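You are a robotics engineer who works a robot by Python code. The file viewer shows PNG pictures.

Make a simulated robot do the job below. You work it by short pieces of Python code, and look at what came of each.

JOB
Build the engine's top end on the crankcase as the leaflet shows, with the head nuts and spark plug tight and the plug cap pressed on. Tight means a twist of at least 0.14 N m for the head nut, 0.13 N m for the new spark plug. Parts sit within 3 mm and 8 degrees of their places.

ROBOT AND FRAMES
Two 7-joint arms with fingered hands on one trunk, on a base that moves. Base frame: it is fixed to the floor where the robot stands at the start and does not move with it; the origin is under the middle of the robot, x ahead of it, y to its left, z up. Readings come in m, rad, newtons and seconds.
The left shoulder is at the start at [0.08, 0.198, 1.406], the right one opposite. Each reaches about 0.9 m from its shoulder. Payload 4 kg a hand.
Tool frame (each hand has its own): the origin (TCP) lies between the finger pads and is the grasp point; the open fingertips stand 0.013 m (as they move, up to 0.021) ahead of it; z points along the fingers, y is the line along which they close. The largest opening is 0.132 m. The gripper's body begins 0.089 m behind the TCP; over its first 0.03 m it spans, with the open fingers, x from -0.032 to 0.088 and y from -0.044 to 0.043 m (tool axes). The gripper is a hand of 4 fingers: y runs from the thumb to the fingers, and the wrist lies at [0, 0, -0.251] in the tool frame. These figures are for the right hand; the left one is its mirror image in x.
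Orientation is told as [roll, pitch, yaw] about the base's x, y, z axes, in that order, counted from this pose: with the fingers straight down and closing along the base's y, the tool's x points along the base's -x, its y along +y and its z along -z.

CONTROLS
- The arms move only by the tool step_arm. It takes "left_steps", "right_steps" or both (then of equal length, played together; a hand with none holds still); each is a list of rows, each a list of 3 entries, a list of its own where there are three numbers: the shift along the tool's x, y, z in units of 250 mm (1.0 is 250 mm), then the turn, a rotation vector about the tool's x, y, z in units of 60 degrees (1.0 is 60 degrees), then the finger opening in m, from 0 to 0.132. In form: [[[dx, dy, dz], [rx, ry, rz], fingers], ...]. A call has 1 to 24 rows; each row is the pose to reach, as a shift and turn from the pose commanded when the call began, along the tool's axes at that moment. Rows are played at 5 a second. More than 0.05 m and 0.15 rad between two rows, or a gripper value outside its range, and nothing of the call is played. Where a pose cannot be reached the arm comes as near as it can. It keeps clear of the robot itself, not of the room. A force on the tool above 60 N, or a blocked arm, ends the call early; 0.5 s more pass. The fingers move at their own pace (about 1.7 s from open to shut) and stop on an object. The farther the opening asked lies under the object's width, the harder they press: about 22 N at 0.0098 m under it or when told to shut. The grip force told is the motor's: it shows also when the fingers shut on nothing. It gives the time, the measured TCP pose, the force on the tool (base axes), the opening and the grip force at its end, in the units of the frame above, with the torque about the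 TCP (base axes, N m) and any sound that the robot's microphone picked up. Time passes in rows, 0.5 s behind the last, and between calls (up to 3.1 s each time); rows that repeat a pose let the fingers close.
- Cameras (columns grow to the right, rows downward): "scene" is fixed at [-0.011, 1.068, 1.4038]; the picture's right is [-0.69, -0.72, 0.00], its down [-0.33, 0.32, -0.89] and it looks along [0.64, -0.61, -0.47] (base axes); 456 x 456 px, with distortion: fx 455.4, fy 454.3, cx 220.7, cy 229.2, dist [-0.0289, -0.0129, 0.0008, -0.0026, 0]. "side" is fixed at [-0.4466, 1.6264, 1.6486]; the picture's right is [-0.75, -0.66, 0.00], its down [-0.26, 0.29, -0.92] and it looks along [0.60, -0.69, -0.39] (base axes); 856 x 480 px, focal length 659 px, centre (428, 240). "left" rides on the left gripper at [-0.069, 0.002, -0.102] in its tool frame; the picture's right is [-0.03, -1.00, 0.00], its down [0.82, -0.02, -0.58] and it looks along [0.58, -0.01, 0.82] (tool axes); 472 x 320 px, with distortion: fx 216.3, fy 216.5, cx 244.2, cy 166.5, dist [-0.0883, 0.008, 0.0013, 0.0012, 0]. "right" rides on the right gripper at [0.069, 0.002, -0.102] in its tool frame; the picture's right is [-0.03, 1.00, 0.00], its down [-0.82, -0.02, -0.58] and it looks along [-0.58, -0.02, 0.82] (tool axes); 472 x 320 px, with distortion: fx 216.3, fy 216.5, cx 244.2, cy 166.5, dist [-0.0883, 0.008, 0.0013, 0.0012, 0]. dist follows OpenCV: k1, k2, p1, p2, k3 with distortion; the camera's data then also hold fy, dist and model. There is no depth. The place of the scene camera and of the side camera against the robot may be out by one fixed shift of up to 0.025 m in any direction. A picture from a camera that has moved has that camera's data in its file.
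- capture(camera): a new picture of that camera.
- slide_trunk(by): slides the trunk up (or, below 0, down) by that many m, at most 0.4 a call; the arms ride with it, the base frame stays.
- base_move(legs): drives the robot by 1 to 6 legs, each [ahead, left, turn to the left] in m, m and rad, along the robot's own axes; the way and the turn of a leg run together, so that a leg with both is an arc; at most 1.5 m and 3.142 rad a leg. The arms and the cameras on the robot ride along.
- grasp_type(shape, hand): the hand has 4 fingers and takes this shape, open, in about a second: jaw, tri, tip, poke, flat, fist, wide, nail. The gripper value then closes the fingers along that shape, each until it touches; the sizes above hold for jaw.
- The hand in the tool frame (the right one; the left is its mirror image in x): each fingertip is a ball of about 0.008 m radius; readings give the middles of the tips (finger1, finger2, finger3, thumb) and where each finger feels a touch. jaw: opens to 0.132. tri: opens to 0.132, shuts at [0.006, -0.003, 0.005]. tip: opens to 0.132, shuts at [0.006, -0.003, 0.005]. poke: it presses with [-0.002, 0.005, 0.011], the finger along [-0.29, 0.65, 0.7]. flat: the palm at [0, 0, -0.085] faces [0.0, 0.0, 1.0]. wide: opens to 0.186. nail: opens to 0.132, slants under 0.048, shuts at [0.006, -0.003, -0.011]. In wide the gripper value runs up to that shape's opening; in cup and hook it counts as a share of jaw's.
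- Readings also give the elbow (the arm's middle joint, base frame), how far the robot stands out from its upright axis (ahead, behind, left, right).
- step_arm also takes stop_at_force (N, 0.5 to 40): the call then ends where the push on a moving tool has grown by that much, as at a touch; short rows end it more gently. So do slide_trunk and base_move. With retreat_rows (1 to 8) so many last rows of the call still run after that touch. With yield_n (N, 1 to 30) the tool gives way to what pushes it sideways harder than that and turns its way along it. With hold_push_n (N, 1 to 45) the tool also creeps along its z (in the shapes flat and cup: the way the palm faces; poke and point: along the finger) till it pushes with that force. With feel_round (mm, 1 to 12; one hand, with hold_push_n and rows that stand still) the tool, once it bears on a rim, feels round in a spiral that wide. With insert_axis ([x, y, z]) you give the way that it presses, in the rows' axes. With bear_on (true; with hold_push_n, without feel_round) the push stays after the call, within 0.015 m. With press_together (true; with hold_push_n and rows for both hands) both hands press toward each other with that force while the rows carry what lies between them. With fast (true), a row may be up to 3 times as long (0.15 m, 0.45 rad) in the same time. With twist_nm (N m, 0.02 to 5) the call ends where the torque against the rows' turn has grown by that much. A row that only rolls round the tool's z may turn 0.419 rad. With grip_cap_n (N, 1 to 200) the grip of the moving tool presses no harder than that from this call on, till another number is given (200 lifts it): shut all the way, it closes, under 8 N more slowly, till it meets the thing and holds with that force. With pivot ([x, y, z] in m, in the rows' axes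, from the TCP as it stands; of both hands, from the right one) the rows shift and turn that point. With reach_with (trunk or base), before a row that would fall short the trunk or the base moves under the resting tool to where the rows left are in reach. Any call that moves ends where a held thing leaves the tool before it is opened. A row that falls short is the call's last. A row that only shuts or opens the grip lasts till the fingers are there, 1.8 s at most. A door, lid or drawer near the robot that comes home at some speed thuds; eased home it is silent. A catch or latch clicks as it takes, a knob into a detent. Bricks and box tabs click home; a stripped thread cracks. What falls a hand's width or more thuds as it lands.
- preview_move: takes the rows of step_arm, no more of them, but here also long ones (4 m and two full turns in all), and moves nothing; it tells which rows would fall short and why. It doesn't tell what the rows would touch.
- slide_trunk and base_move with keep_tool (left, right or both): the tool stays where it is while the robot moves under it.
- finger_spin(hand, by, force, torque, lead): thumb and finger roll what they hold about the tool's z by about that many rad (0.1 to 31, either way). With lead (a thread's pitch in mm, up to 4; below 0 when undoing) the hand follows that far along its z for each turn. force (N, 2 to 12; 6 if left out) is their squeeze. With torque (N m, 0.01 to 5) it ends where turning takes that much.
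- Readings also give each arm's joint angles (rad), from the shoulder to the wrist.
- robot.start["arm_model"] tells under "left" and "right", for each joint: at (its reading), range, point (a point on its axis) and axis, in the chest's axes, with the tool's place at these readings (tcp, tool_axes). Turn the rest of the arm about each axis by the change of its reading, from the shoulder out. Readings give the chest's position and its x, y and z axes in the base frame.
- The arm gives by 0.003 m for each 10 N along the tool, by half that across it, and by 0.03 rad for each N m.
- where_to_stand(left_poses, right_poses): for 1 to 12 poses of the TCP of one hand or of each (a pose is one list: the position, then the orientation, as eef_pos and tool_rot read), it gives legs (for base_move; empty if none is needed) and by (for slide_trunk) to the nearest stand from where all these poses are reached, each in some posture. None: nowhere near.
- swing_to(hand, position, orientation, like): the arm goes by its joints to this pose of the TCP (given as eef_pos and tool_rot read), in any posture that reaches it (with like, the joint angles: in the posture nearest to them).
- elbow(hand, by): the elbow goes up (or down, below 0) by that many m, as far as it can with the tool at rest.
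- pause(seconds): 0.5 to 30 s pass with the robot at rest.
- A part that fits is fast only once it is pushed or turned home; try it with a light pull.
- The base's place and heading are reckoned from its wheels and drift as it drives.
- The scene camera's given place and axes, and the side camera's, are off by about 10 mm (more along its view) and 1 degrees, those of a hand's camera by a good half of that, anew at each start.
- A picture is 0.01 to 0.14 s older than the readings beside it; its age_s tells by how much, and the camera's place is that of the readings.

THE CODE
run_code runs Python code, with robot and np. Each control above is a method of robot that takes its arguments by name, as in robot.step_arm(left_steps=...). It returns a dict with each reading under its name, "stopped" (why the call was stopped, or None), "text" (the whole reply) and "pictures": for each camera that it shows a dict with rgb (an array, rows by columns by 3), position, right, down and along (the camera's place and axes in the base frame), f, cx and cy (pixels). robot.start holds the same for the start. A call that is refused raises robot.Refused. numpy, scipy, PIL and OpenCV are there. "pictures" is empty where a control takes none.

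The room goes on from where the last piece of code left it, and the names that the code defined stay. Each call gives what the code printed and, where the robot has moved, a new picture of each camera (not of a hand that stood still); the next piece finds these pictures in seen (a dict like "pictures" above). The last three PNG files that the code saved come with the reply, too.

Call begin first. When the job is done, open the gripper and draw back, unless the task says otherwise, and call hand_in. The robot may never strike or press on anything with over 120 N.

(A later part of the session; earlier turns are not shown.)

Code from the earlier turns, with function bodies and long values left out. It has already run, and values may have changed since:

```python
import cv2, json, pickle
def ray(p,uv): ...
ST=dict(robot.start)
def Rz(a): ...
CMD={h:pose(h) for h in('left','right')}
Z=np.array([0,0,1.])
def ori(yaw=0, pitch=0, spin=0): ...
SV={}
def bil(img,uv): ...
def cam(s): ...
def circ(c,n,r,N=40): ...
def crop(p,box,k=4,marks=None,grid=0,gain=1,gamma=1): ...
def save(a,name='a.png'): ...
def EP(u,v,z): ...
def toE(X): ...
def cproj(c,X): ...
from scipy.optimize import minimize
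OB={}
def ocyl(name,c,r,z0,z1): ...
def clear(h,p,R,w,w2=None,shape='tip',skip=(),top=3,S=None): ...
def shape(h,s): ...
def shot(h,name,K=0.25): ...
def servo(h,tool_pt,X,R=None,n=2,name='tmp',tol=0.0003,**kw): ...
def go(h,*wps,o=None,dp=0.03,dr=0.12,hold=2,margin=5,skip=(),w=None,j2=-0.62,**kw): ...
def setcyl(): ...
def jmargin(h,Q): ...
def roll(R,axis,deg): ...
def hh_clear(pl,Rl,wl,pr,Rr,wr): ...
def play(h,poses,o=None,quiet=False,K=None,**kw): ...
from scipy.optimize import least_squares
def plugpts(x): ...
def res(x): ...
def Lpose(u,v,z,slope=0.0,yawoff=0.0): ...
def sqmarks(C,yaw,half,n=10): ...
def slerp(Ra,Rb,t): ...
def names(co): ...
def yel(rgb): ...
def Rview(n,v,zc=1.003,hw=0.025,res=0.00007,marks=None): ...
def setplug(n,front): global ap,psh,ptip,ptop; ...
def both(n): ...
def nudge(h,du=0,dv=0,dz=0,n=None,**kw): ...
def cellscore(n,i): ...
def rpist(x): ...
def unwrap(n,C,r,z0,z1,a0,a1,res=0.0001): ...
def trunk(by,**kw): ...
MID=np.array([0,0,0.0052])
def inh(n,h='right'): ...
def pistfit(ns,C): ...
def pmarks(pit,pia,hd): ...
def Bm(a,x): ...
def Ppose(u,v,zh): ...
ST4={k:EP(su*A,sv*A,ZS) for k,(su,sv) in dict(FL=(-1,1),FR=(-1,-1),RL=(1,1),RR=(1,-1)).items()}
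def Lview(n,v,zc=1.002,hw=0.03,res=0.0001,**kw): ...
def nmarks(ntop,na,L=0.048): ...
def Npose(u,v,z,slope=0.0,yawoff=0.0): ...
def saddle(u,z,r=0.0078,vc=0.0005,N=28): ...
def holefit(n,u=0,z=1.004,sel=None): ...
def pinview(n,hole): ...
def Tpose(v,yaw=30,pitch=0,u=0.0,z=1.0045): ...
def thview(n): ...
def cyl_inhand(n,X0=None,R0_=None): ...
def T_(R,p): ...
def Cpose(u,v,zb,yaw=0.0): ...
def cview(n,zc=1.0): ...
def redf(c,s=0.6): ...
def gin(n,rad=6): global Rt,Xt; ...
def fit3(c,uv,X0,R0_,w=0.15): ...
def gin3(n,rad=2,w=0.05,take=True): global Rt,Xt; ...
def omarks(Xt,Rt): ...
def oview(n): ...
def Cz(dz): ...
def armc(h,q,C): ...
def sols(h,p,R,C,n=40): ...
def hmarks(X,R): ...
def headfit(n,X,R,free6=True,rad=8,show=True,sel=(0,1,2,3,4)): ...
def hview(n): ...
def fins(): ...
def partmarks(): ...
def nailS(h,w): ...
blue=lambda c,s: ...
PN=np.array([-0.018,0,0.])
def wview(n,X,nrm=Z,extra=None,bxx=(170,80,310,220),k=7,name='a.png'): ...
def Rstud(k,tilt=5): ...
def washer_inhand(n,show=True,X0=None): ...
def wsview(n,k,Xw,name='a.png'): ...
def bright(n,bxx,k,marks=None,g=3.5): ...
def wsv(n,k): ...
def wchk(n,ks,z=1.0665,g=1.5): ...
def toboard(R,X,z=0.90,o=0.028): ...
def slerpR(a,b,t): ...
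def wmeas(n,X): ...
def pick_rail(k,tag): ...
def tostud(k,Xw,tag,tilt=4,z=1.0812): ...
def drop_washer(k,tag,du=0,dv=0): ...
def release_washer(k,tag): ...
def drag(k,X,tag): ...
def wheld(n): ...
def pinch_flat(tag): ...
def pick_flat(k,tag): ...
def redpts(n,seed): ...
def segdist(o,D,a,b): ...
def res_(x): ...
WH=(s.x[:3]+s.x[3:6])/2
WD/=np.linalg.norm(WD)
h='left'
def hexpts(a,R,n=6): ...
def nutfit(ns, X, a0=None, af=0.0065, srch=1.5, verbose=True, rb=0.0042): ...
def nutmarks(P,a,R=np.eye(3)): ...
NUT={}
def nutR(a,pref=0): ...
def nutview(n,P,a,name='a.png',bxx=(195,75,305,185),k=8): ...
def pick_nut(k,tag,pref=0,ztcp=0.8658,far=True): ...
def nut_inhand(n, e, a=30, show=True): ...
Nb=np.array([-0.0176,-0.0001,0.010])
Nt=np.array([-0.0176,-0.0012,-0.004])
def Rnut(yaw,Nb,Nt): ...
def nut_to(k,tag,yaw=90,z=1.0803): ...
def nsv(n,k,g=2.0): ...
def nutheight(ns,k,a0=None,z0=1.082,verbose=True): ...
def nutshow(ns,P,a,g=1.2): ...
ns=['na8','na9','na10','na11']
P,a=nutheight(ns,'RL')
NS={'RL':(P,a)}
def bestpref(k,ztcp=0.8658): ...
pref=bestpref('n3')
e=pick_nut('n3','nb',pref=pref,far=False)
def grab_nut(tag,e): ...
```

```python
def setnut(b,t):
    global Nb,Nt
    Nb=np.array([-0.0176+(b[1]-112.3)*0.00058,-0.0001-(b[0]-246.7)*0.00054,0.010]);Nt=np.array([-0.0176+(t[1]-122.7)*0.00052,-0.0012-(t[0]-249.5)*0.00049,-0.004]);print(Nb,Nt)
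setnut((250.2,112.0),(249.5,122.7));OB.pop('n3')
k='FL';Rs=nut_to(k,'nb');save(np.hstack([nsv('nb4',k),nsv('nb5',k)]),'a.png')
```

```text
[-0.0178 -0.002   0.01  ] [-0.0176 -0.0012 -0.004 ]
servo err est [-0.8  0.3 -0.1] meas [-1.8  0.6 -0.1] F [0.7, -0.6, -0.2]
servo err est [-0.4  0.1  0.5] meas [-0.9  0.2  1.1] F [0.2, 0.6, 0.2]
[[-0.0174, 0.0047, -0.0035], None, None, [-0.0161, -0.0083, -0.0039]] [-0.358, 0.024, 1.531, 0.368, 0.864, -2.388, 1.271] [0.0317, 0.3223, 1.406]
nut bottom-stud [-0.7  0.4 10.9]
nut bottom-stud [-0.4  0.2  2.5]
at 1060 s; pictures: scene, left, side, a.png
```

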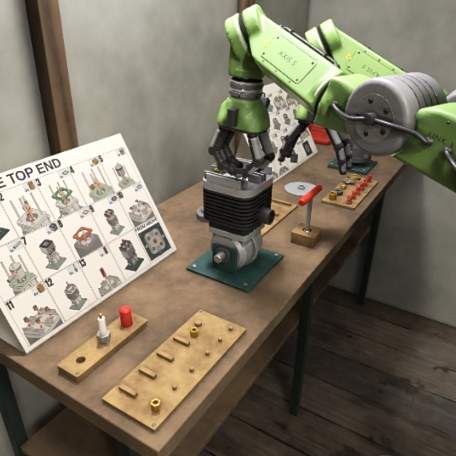

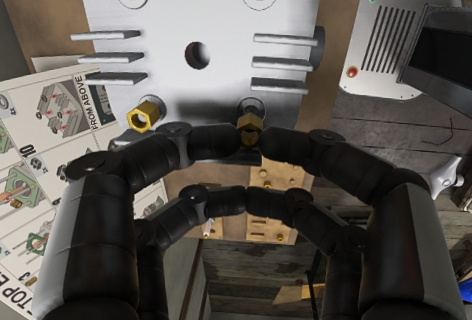

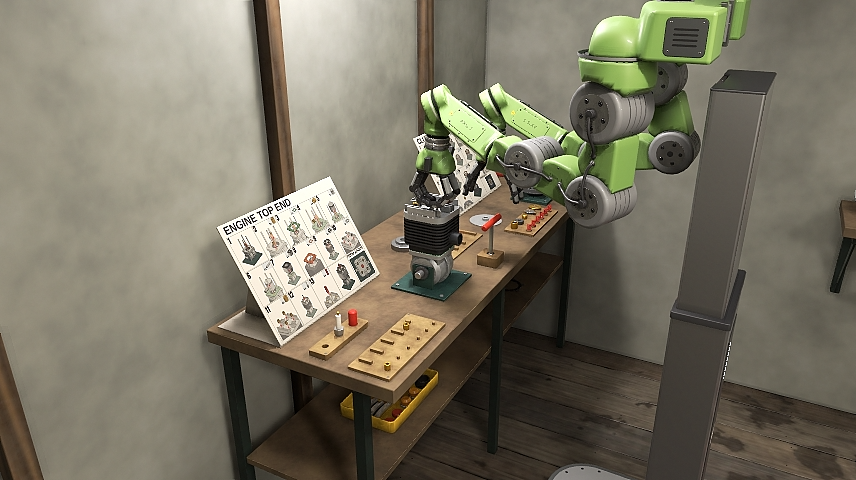

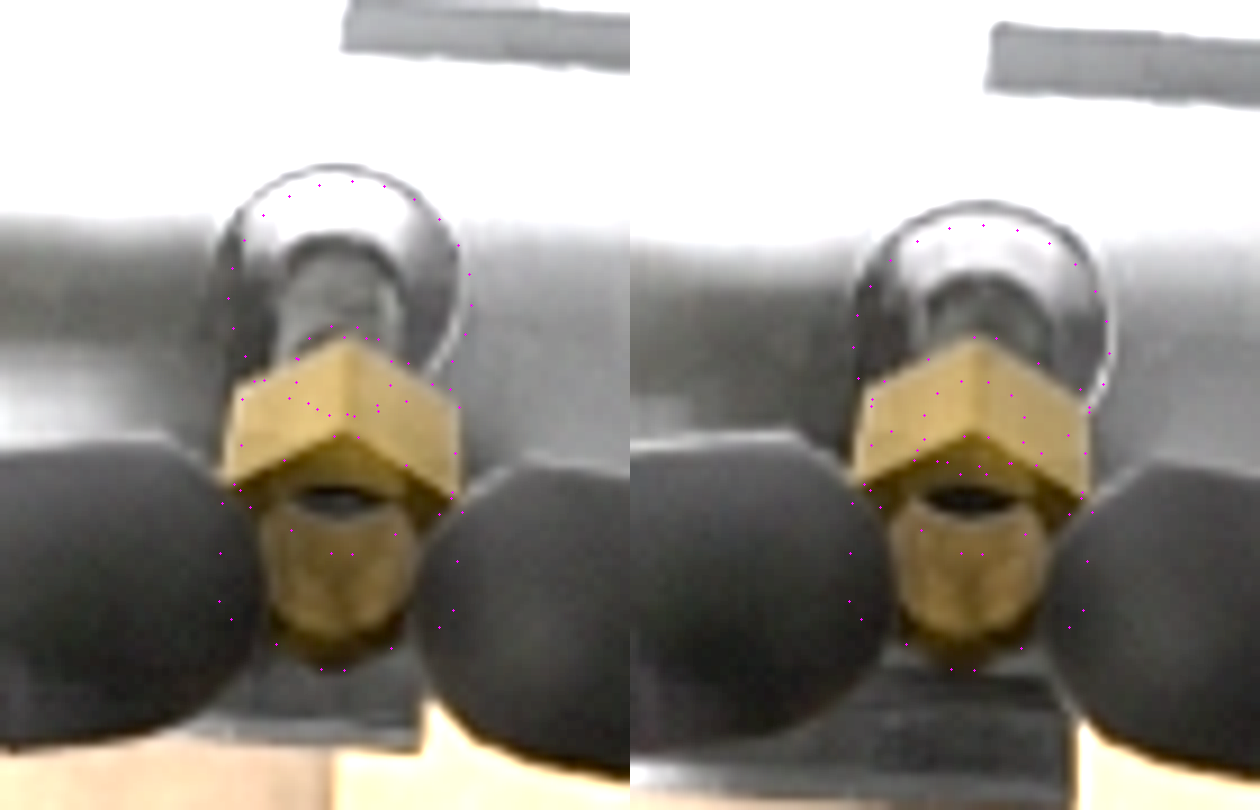

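```python
def nut_down(k,tag,du=0,dv=0):
    if du or dv:nudge(h,du=du,dv=dv,quiet=True)
    r=nudge(h,dz=-0.0115,n=12,stop_at_force=2);shot(h,tag+'6');save(nsv(tag+'6',k),'a.png')
    p_,R_=cam(tag+'6')['tp'];return (p_+R_@Nb-ST4[k])[2]
def nut_release(k,tag):
    r=play(h,[CMD[h]]*6,o=0.024,quiet=True);shot(h,tag+'8')
    r=nudge(h,dz=0.025,n=5,stop_at_force=4);shot(h,tag+'9')
    ns=[tag+'8',tag+'9'];P,a=nutheight(ns,k);NS[k]=(P,a);save(nutshow(ns,P,a),'b.png');ocyl('nut'+k,P,0.0075,1.065,P[2])
d=nut_down(k,'nb',dv=-0.0005)
```

```text
L t=1064.7 p=[0.5498 0.4637 1.08  ] rpy=[  3.4   0.7 -77.3] F=[0.9, 0.3, 1.2] M=[-0.06, 0.0, -0.04] w=0.003 g=5.6 dcmd=[0.5 1.2 0.1] q=[-0.36  0.01  1.51  0.39  0.84 -2.35  1.25] cz=1.406 STOP: stopped in row 13 (left hand): the force on the tool changed by as much as was asked; the commanded pose now lies on the row's line, as far along as the tool got | left_touch: [[-0.0175, 0.0049, -0.0026], None, None, [-0.0168, -0.0083, -0.0035]] | stops so far: 3, the hardest at 73 N
nut bottom-stud [ 0.4  0.6 -8.8]
at 1065 s; pictures: scene, left, side, a.png
```

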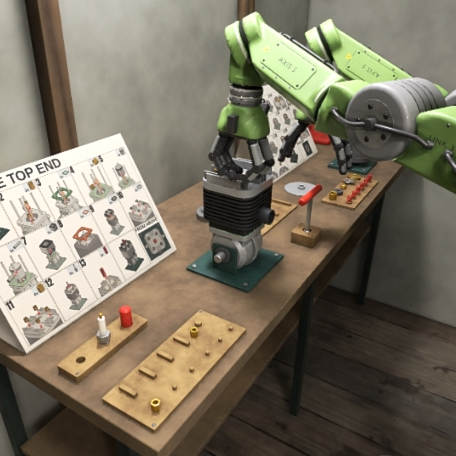

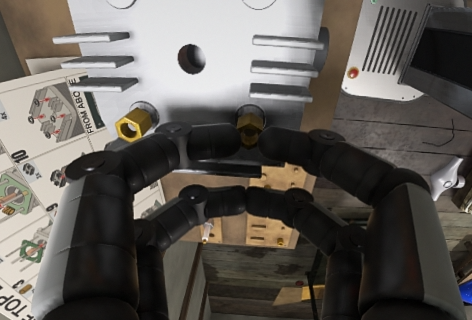

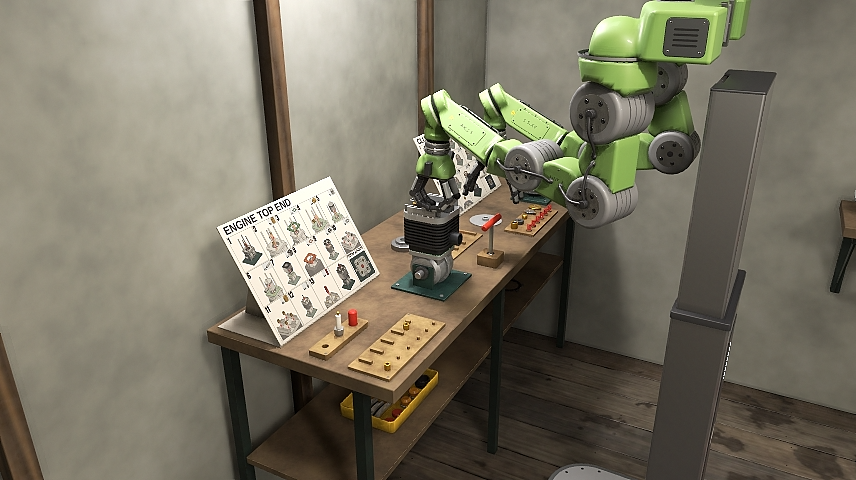

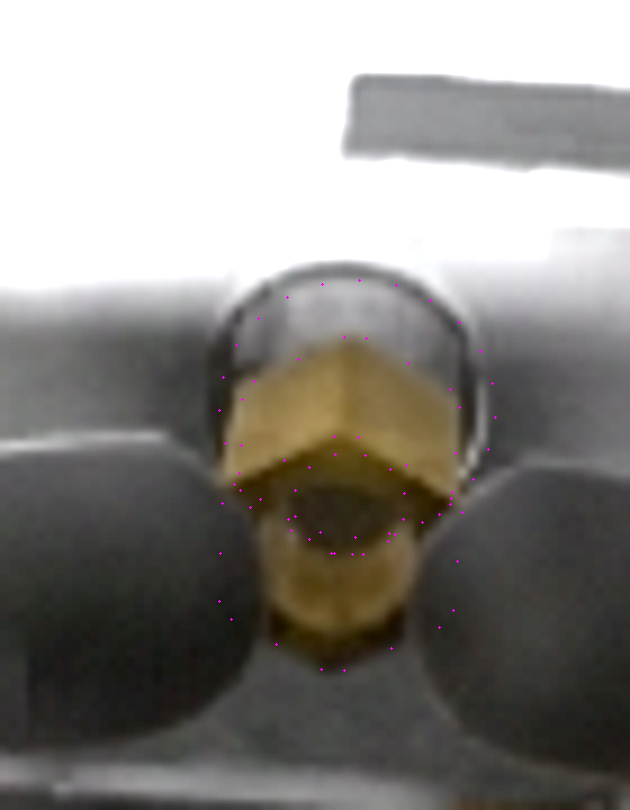

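```python
nut_release(k,'nb')
pref=bestpref('n4');e=pick_nut('n4','nc',pref=pref)
if abs(e[0]+0.018)<0.0015 and abs(e[1])<0.002 and e[2]<-0.005: print(grab_nut('nc',e))
```

```text
L t=1068.7 p=[0.5506 0.4632 1.1025] rpy=[  3.4   0.8 -77.3] F=[-0.33, 0.1, 0.16] M=[0.0, -0.02, 0.01] w=0.0231 g=0.0 dcmd=[ 0.6  0.1 -2.1] q=[-0.36  0.05  1.56  0.33  0.88 -2.41  1.29] cz=1.406 | stops so far: 3, the hardest at 73 N
FL dxy [ 0.45 -0.19] top z 1.0855 ang 14.7
n4 [(3.4, 120, (4.5, 'rail3')), (0.3, 0, (0.3, 'rail3')), (0.0, 60, (0.3, 'rail3')), (0.0, -60, (0.3, 'bigpeg'))]
servo err est [-0.5  0.1  0.2] meas [-1.1  0.2  0.4] F [1.6, 0.8, 0.6]
nut [0.4671 0.6579 0.872 ] ang 0.2 -112.0
[(3.5, 'rail3'), (7.7, 'peg4'), (8.7, 'peg3')]
servo err est [-0.2  0.2  0.2] meas [-0.4  0.5  0.3] F [-0.3, 0.0, 0.2]
nut [0.4661 0.6584 0.872 ] ang -0.1 -112.0
in tool [-0.0171 -0.0002 -0.006 ]
L t=1078.7 p=[0.4513 0.6694 0.8681] rpy=[ -0.2  -0.2 -29.7] F=[0.04, 0.12, 1.28] M=[-0.01, -0.03, -0.02] w=0.0031 g=6.3 dcmd=[0.3 1.4 1.8] q=[ 0.15 -0.32  1.28  0.55  0.57 -1.8   1.27] cz=1.4058 | left_touch: [[-0.0166, 0.0059, -0.0029], None, None, [-0.0165, -0.0065, -0.0028]] | stops so far: 3, the hardest at 73 N
L t=1080.2 p=[0.4495 0.6681 0.883 ] rpy=[ -0.2  -0.1 -29.7] F=[0.3, -0.05, 0.37] M=[0.0, -0.01, 0.01] w=0.0032 g=6.1 dcmd=[-1.5  0.1  0.7] q=[ 0.15 -0.35  1.32  0.55  0.59 -1.84  1.29] cz=1.4058 | left_touch: [[-0.0172, 0.005, -0.0025], None, None, [-0.0169, -0.0077, -0.0032]] | stops so far: 3, the hardest at 73 N
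[[-0.0186, 0.0108, -0.01], [0.0179, 0.0066, -0.0118], [0.0188, -0.0058, -0.0121], [-0.0179, -0.0122, -0.0096]]
True
at 1080 s; pictures: scene, left, side, b.png, a.png
```

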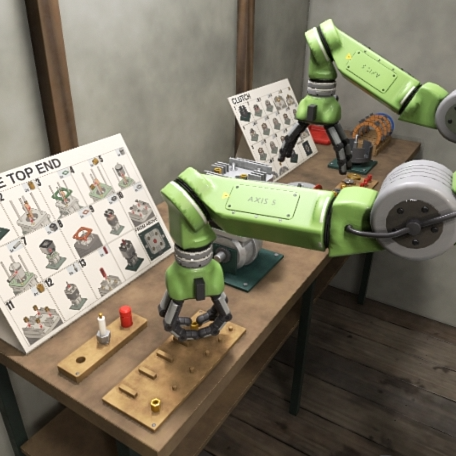

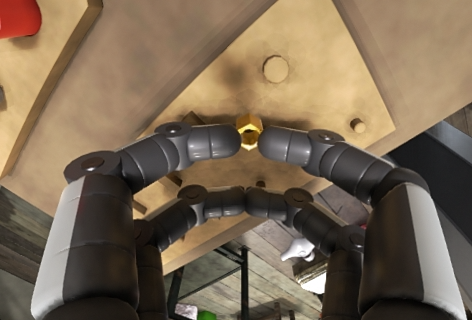

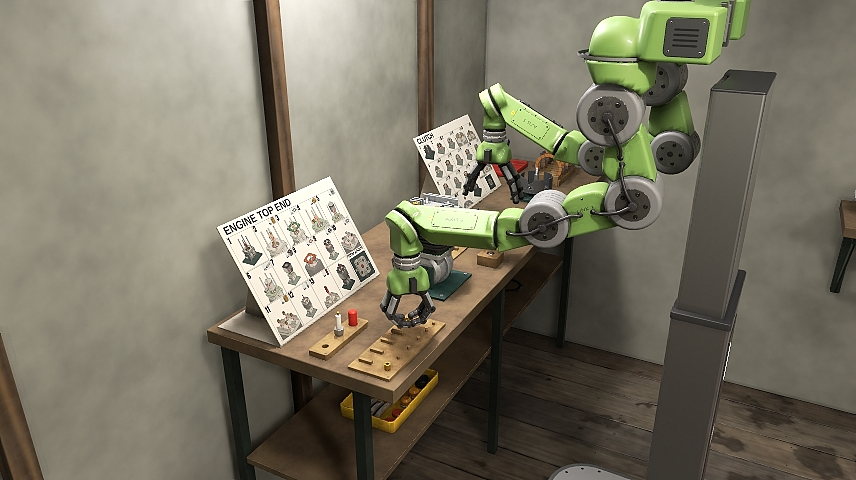

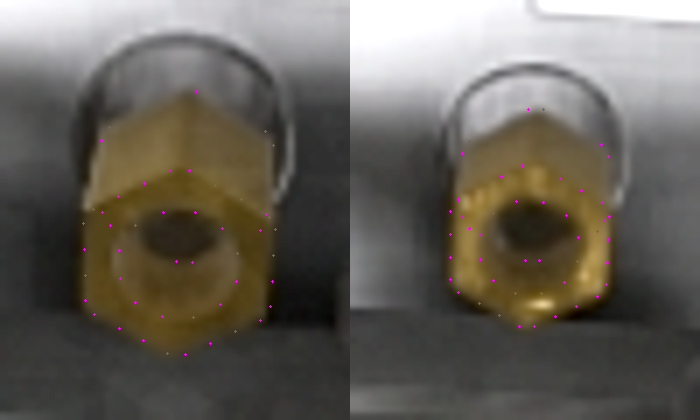

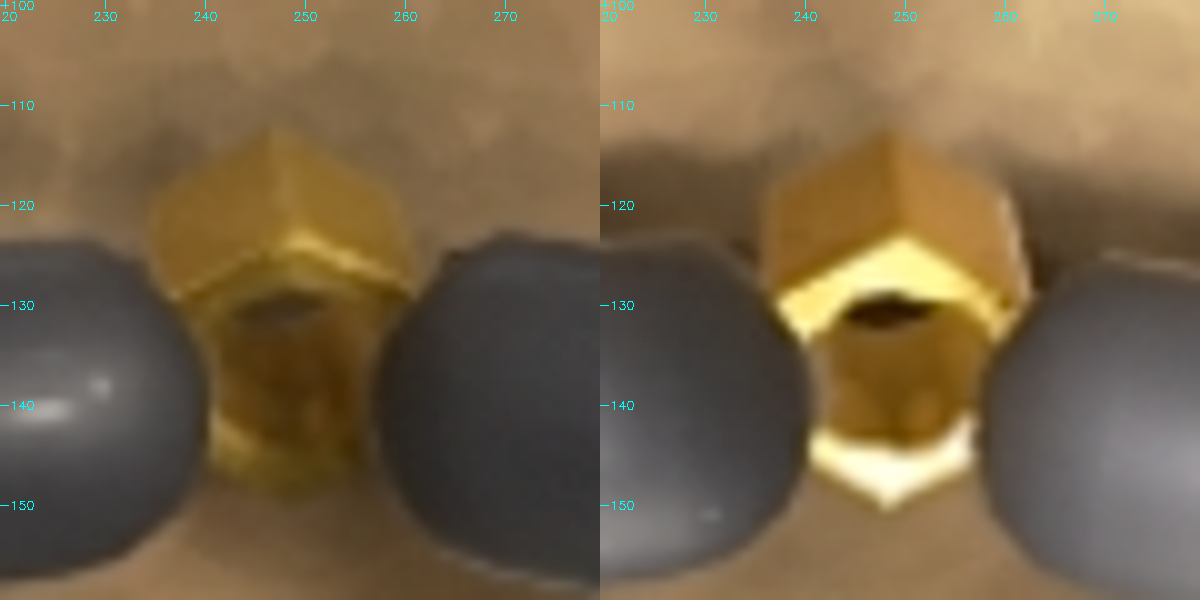

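```python
setnut((248.4,112.3),(250,123));OB.pop('n4')
r=go('right',(EP(-0.09,-0.27,1.05),None),quiet=True)
r=go(h,(CMD[h][0]+Z*0.04,None),margin=None,quiet=True,dp=0.02)
r=go(h,(EP(-0.06,0.27,0.96),ori(20,0,-180)),quiet=True,dp=0.02,dr=0.09)
k='RR';Rs=nut_to(k,'nc',yaw=-90);save(np.hstack([nsv('nc4',k),nsv('nc5',k)]),'a.png')
```

```text
[-0.0176 -0.001   0.01  ] [-0.0174 -0.0014 -0.004 ]
servo err est [ 0.2 -0.6  0.1] meas [ 0.5 -1.4  0.3] F [0.1, -0.5, 0.1]
servo err est [-0.1 -0.1 -0.2] meas [-0.2 -0.2 -0.5] F [0.4, 0.0, -0.1]
[[-0.017, 0.005, -0.0027], None, None, [-0.0173, -0.0081, -0.0024]] [-0.466, 0.607, 0.805, 0.456, 0.843, -2.316, -1.801] [0.0322, 0.3213, 1.4178]
nut bottom-stud [ 0.1 -0.7 11.1]
nut bottom-stud [-0.1 -0.1  1.8]
at 1100 s; pictures: scene, right, left, side, a.png
```

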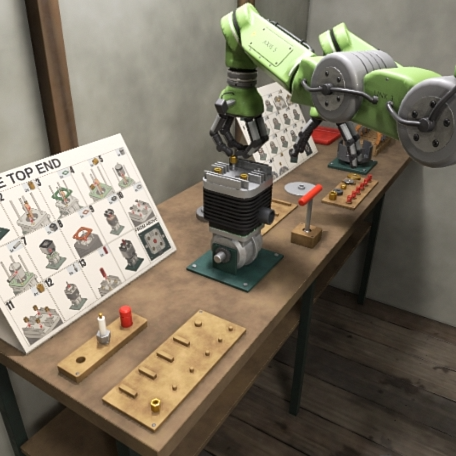

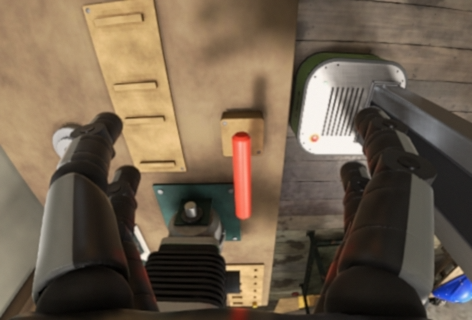

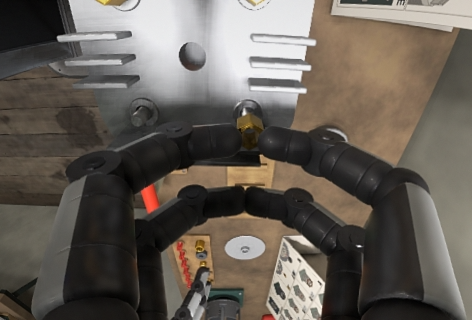

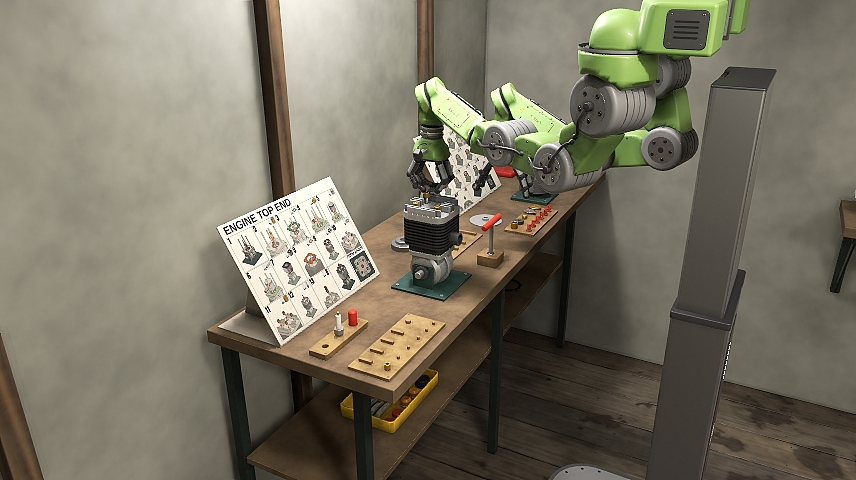

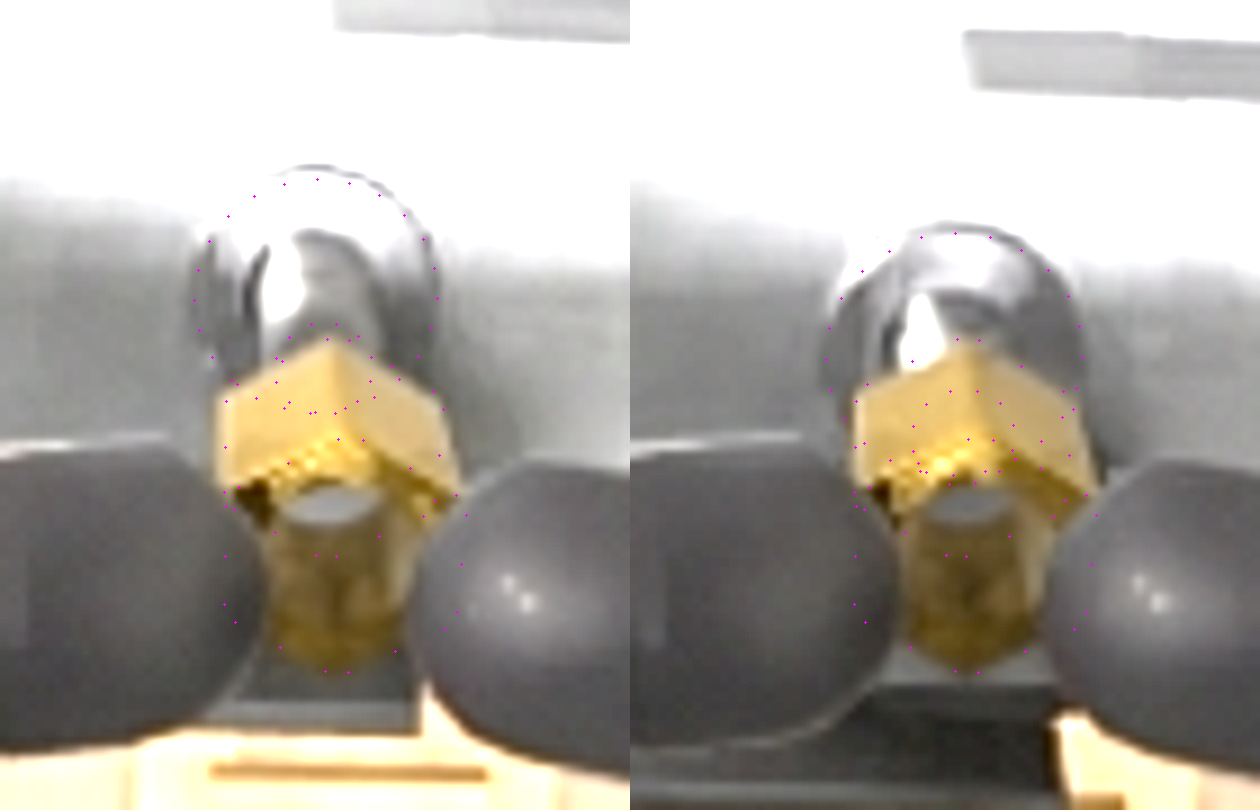

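```python
d=nut_down(k,'nc',dv=0.0002)
if d<-0.006:
    nut_release(k,'nc')
    pref=bestpref('n1');e=pick_nut('n1','nd',pref=0)
    if abs(e[0]+0.018)<0.0015 and abs(e[1])<0.002 and e[2]<-0.005: print(grab_nut('nd',e))
```

```text
L t=1103.7 p=[0.6286 0.3801 1.0808] rpy=[ -1.8   0.4 102.6] F=[1.6, 0.1, 0.7] M=[-0.01, -0.01, -0.04] w=0.0025 g=5.6 dcmd=[-0.5 -0.9  2.2] q=[-0.47  0.6   0.79  0.47  0.83 -2.29 -1.82] cz=1.4173 STOP: stopped in row 12 (left hand): the force on the tool changed by as much as was asked; the commanded pose now lies on the row's line, as far along as the tool got | left_touch: [[-0.0207, 0.0047, -0.0025], None, None, [-0.0198, -0.0079, -0.0023]] | stops so far: 3, the hardest at 73 N
nut bottom-stud [-0.9 -0.6 -7.5]
L t=1107.6 p=[0.6295 0.3798 1.1025] rpy=[ -1.8   0.3 102.7] F=[-0.31, -0.22, -0.23] M=[-0.01, -0.02, 0.01] w=0.0228 g=0.0 dcmd=[ 1.  -0.3 -3.1] q=[-0.47  0.62  0.84  0.43  0.87 -2.35 -1.78] cz=1.4173 | stops so far: 3, the hardest at 73 N
RR dxy [-0.6   0.65] top z 1.0857 ang 15.0
n1 [(3.7, 60, (7.8, 'rail0')), (3.7, -60, (8.6, 'rail0')), (3.4, 120, (13.2, 'rail0')), (0.3, 0, (0.3, 'rail0'))]
servo err est [-0.3  0.2 -0.1] meas [-0.7  0.4 -0.3] F [1.1, 0.1, 0.1]
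nut [0.3842 0.8066 0.872 ] ang 42.0 -79.7
[(6.8, 'peg0'), (6.9, 'peg1'), (6.9, 'rail0')]
servo err est [-0.6  0.1  0.2] meas [-1.2  0.2  0.3] F [-0.2, 0.7, 0.3]
nut [0.3843 0.8061 0.872 ] ang 42.2 -84.5
in tool [-0.0175  0.0007 -0.006 ]
L t=1119.8 p=[0.4023 0.8092 0.8668] rpy=[  -0.2    0.1 -168.2] F=[0.17, 0.08, 1.22] M=[0.01, 0.04, 0.02] w=0.004 g=5.7 dcmd=[0.4 0.2 1.3] q=[ 0.49 -0.14  1.03  0.64  0.58 -1.85 -1.47] cz=1.4128 | left_touch: [[-0.0172, 0.0053, -0.0045], None, None, [-0.0174, -0.0082, -0.0044]] | stops so far: 3, the hardest at 73 N
L t=1121.4 p=[0.4016 0.8076 0.8823] rpy=[  -0.2    0.1 -168.2] F=[-0.11, 0.0, -0.02] M=[0.0, -0.01, 0.01] w=0.0035 g=5.6 dcmd=[-0.3 -1.4  0.8] q=[ 0.49 -0.17  1.08  0.65  0.61 -1.9  -1.45] cz=1.4128 | left_touch: [[-0.0171, 0.0046, -0.0033], None, None, [-0.0172, -0.0085, -0.0034]] | stops so far: 3, the hardest at 73 N
[[-0.0179, 0.0096, -0.0097], [0.0179, 0.0059, -0.0128], [0.018, -0.0064, -0.012], [-0.0178, -0.0126, -0.0104]]
True
at 1121 s; pictures: scene, left, side, b.png, a.png
```

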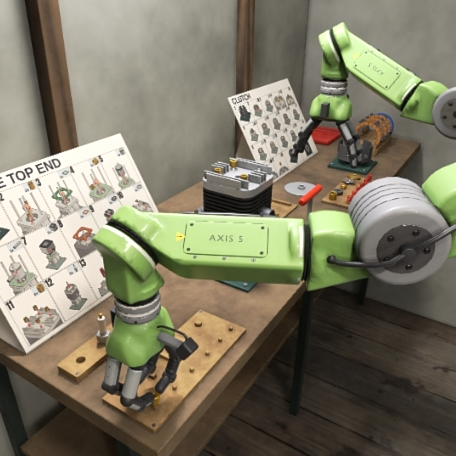

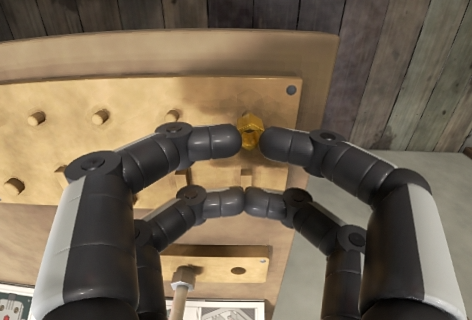

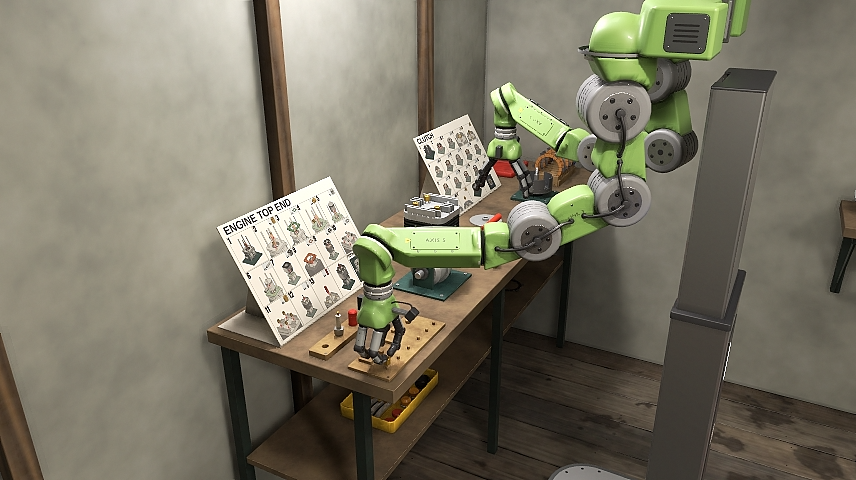

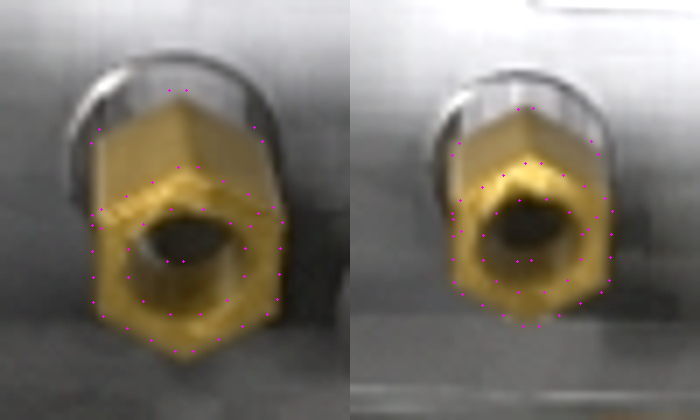

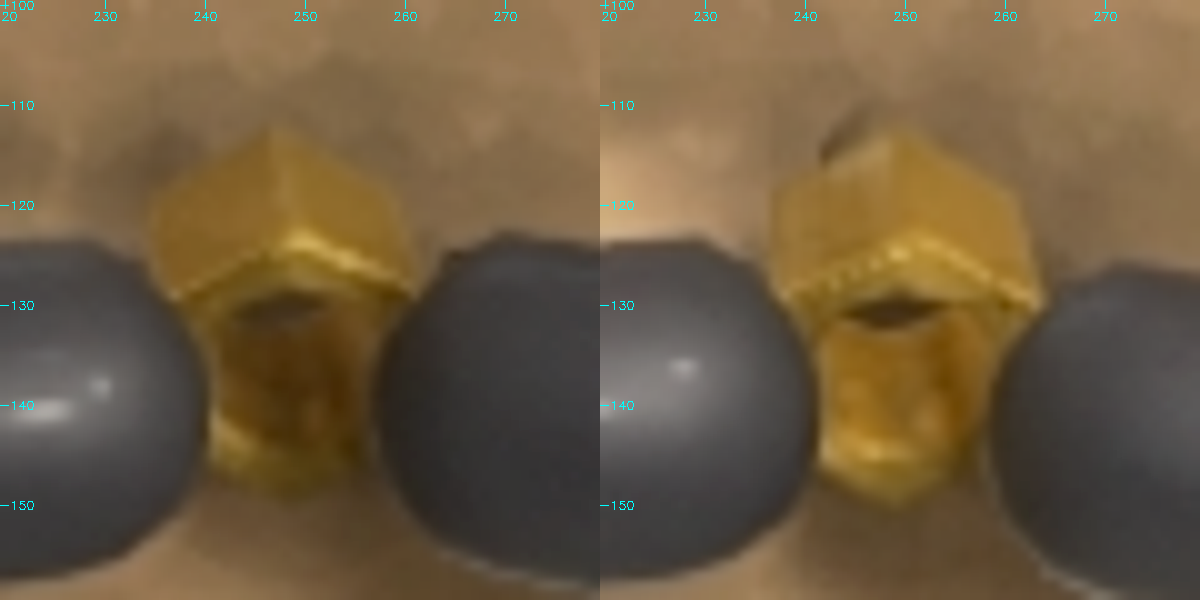

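```python
setnut((249.2,112.2),(250.8,123));OB.pop('n1')
k='FR';Rs=nut_to(k,'nd',yaw=-90);save(np.hstack([nsv('nd4',k),nsv('nd5',k)]),'a.png')
```

```text
[-0.0177 -0.0015  0.01  ] [-0.0174 -0.0018 -0.004 ]
servo err est [-0.1 -0.1 -0.1] meas [-0.2 -0.2 -0.2] F [-0.6, 0.3, 0.2]
servo err est [ 0.3 -0.  -0.2] meas [ 0.7 -0.1 -0.4] F [0.0, 0.2, -0.6]
[[-0.0148, 0.0048, -0.0033], None, None, [-0.0181, -0.0072, -0.0026]] [-0.518, 0.286, 1.182, 0.471, 0.941, -2.449, -1.651] [0.0316, 0.3213, 1.4099]
nut bottom-stud [-0.1 -0.1 10.9]
nut bottom-stud [ 0.3 -0.1  1.8]
at 1135 s; pictures: scene, left, side, a.png
```

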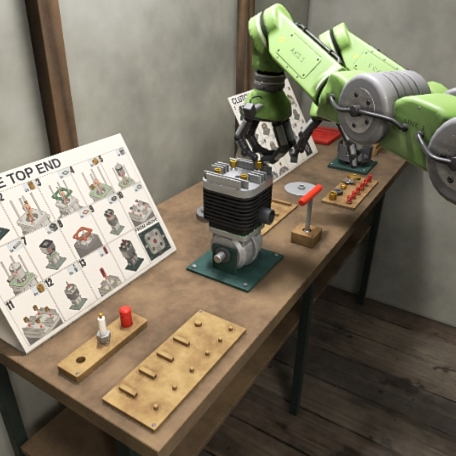

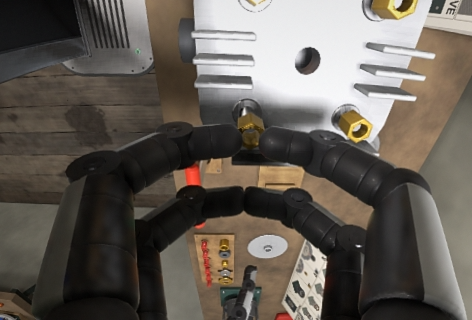

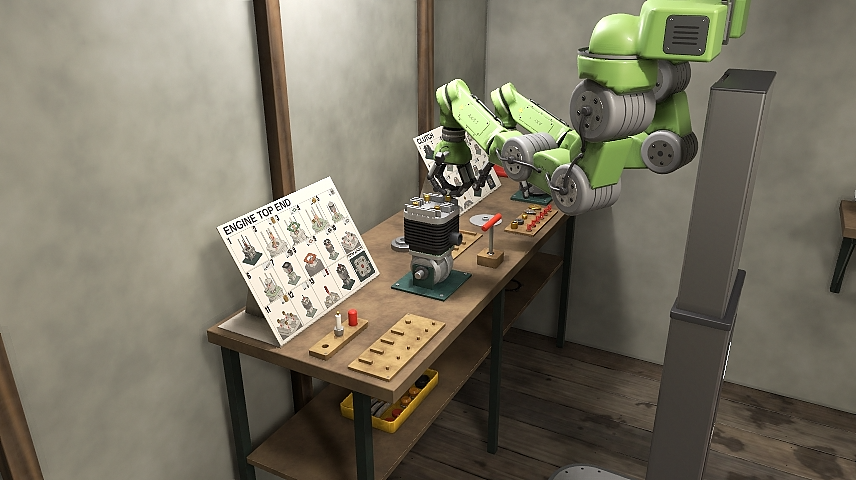

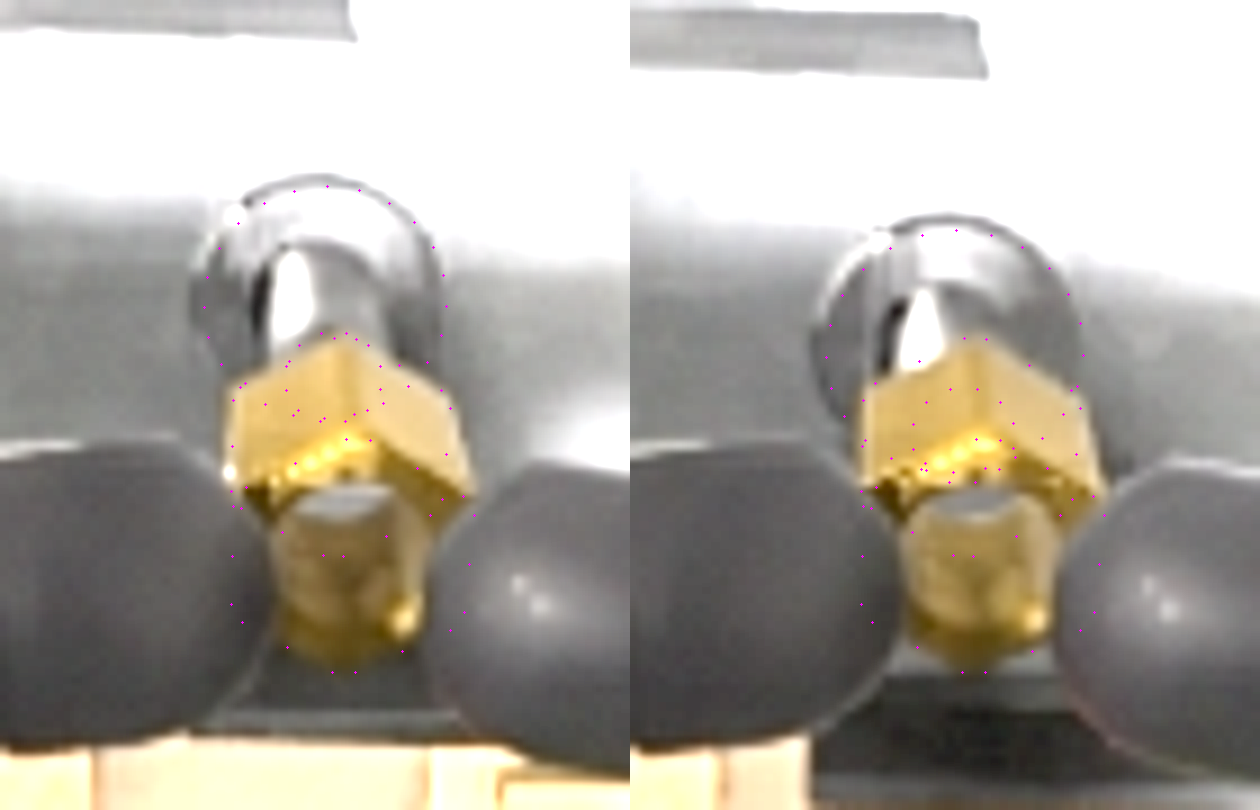

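```python
d=nut_down(k,'nd',du=-0.0007,dv=0.0003)
if d<-0.006: nut_release(k,'nd')
```

```text
L t=1138.7 p=[0.5692 0.3671 1.0795] rpy=[ -1.7   0.7 103. ] F=[-0.4, -1.2, 0.3] M=[-0.01, 0.01, 0.03] w=0.0029 g=6.3 dcmd=[ 1.3 -0.1  0.6] q=[-0.52  0.27  1.16  0.49  0.92 -2.42 -1.67] cz=1.4099 STOP: stopped in row 13 (left hand): the force on the tool changed by as much as was asked; the commanded pose now lies on the row's line, as far along as the tool got | left_touch: [[-0.0148, 0.0049, -0.002], None, None, [-0.0161, -0.0082, -0.003]] | stops so far: 3, the hardest at 73 N
nut bottom-stud [ 0.7 -0.1 -8.7]
L t=1142.6 p=[0.5683 0.3678 1.1062] rpy=[ -1.7   0.7 103. ] F=[0.4, 0.09, 0.47] M=[0.0, -0.01, 0.0] w=0.0241 g=0.1 dcmd=[-0.7  0.8  1.1] q=[-0.52  0.3   1.22  0.44  0.97 -2.48 -1.62] cz=1.4099 | stops so far: 3, the hardest at 73 N
FR dxy [-0.04  0.22] top z 1.0834 ang 10.8
at 1143 s; pictures: scene, left, side, a.png, b.png
```

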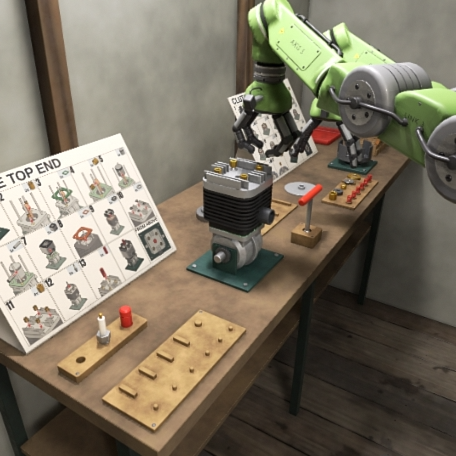

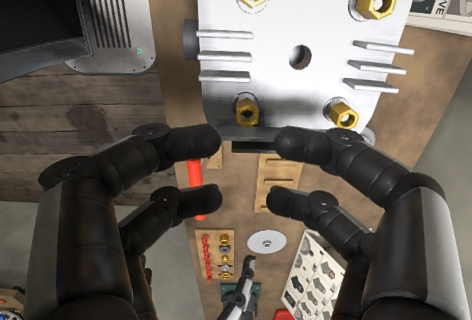

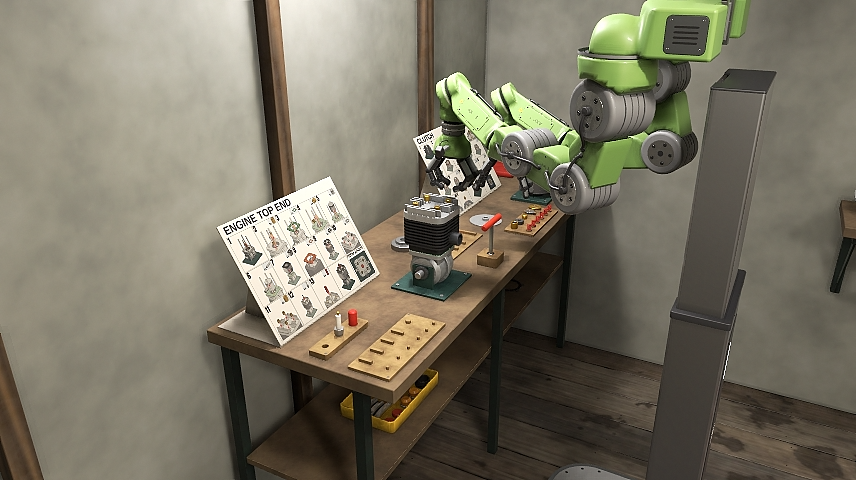

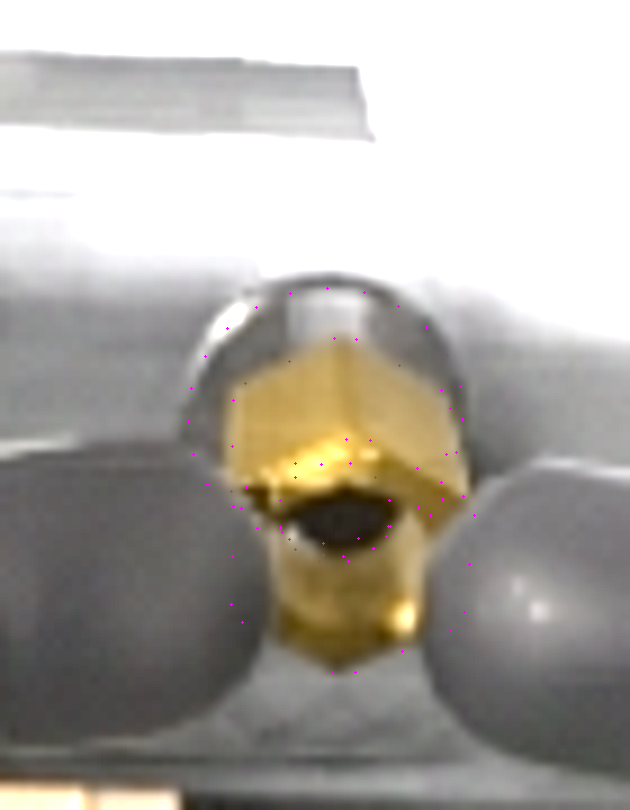

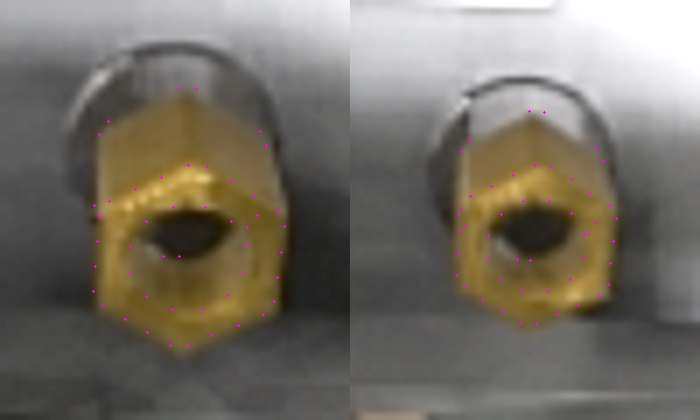

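```python
r=go('left',(CMD['left'][0]+Z*0.02,None),(EP(-0.01,0.06,1.135),ori(-90,15,-180)),(EP(0,0.115,1.10),ori(-90,40,-180)))
r=shape('left','jaw');shot('left','ob0')
h='right'
Rg=ori(0.3,0,90)
r=go(h,(WH+Z*0.05-Rg@MID,Rg),o=0.05,hold=4,quiet=True)
servo(h,MID,WH+Z*0.02,Rg,name='wg0')
c=cam('wg0');uv_=redpts('wg0',cproj(c,WH)[0]);rs=[ray(c,u) for u in uv_];o_,D_=rs[0][0],np.array([r_[1]/np.linalg.norm(r_[1]) for r_ in rs])
def hfit(o_,D_,C0,d0,fix=(2,)):
    def f(x):
        C=C0+np.array([x[0],x[1],0])/1000;d=Rz(x[2])@d0;return (segdist(o_,D_,C-d*0.0481,C+d*0.0481)-0.00908)*1000
    s=least_squares(f,np.zeros(3),loss='soft_l1',f_scale=0.5,diff_step=None);print(s.x.round(2),np.abs(s.fun).mean().round(2));return C0+np.array([s.x[0],s.x[1],0])/1000,Rz(s.x[2])@d0
C_,d_=hfit(o_,D_,WH,WD);print(np.round(toE(C_),4))
save(crop(SV['ob0'],(120,40,370,240),4),'a.png')
```

```text
pred q [ 0.14  0.07  1.28  0.52  1.62 -2.37 -2.15] err 0.0
L t=1145.3 p=[0.5633 0.5341 1.0987] rpy=[  0.   40.  102.8] F=[-0.07, -0.08, -0.11] M=[0.02, 0.03, 0.0] w=0.0241 g=0.1 dcmd=[-0.5  0.2 -1.3] q=[ 0.14  0.05  1.31  0.51  1.62 -2.37 -2.15] cz=1.4098 | stops so far: 3, the hardest at 73 N
servo err est [0.2 0.5 0.3] meas [0.3 1.  0.7] F [1.2, 0.3, 0.2]
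[-0.15  0.44 -0.47] 0.22
[-0.0901 -0.1889  0.9752]
at 1150 s; pictures: scene, right, left, side, a.png
```

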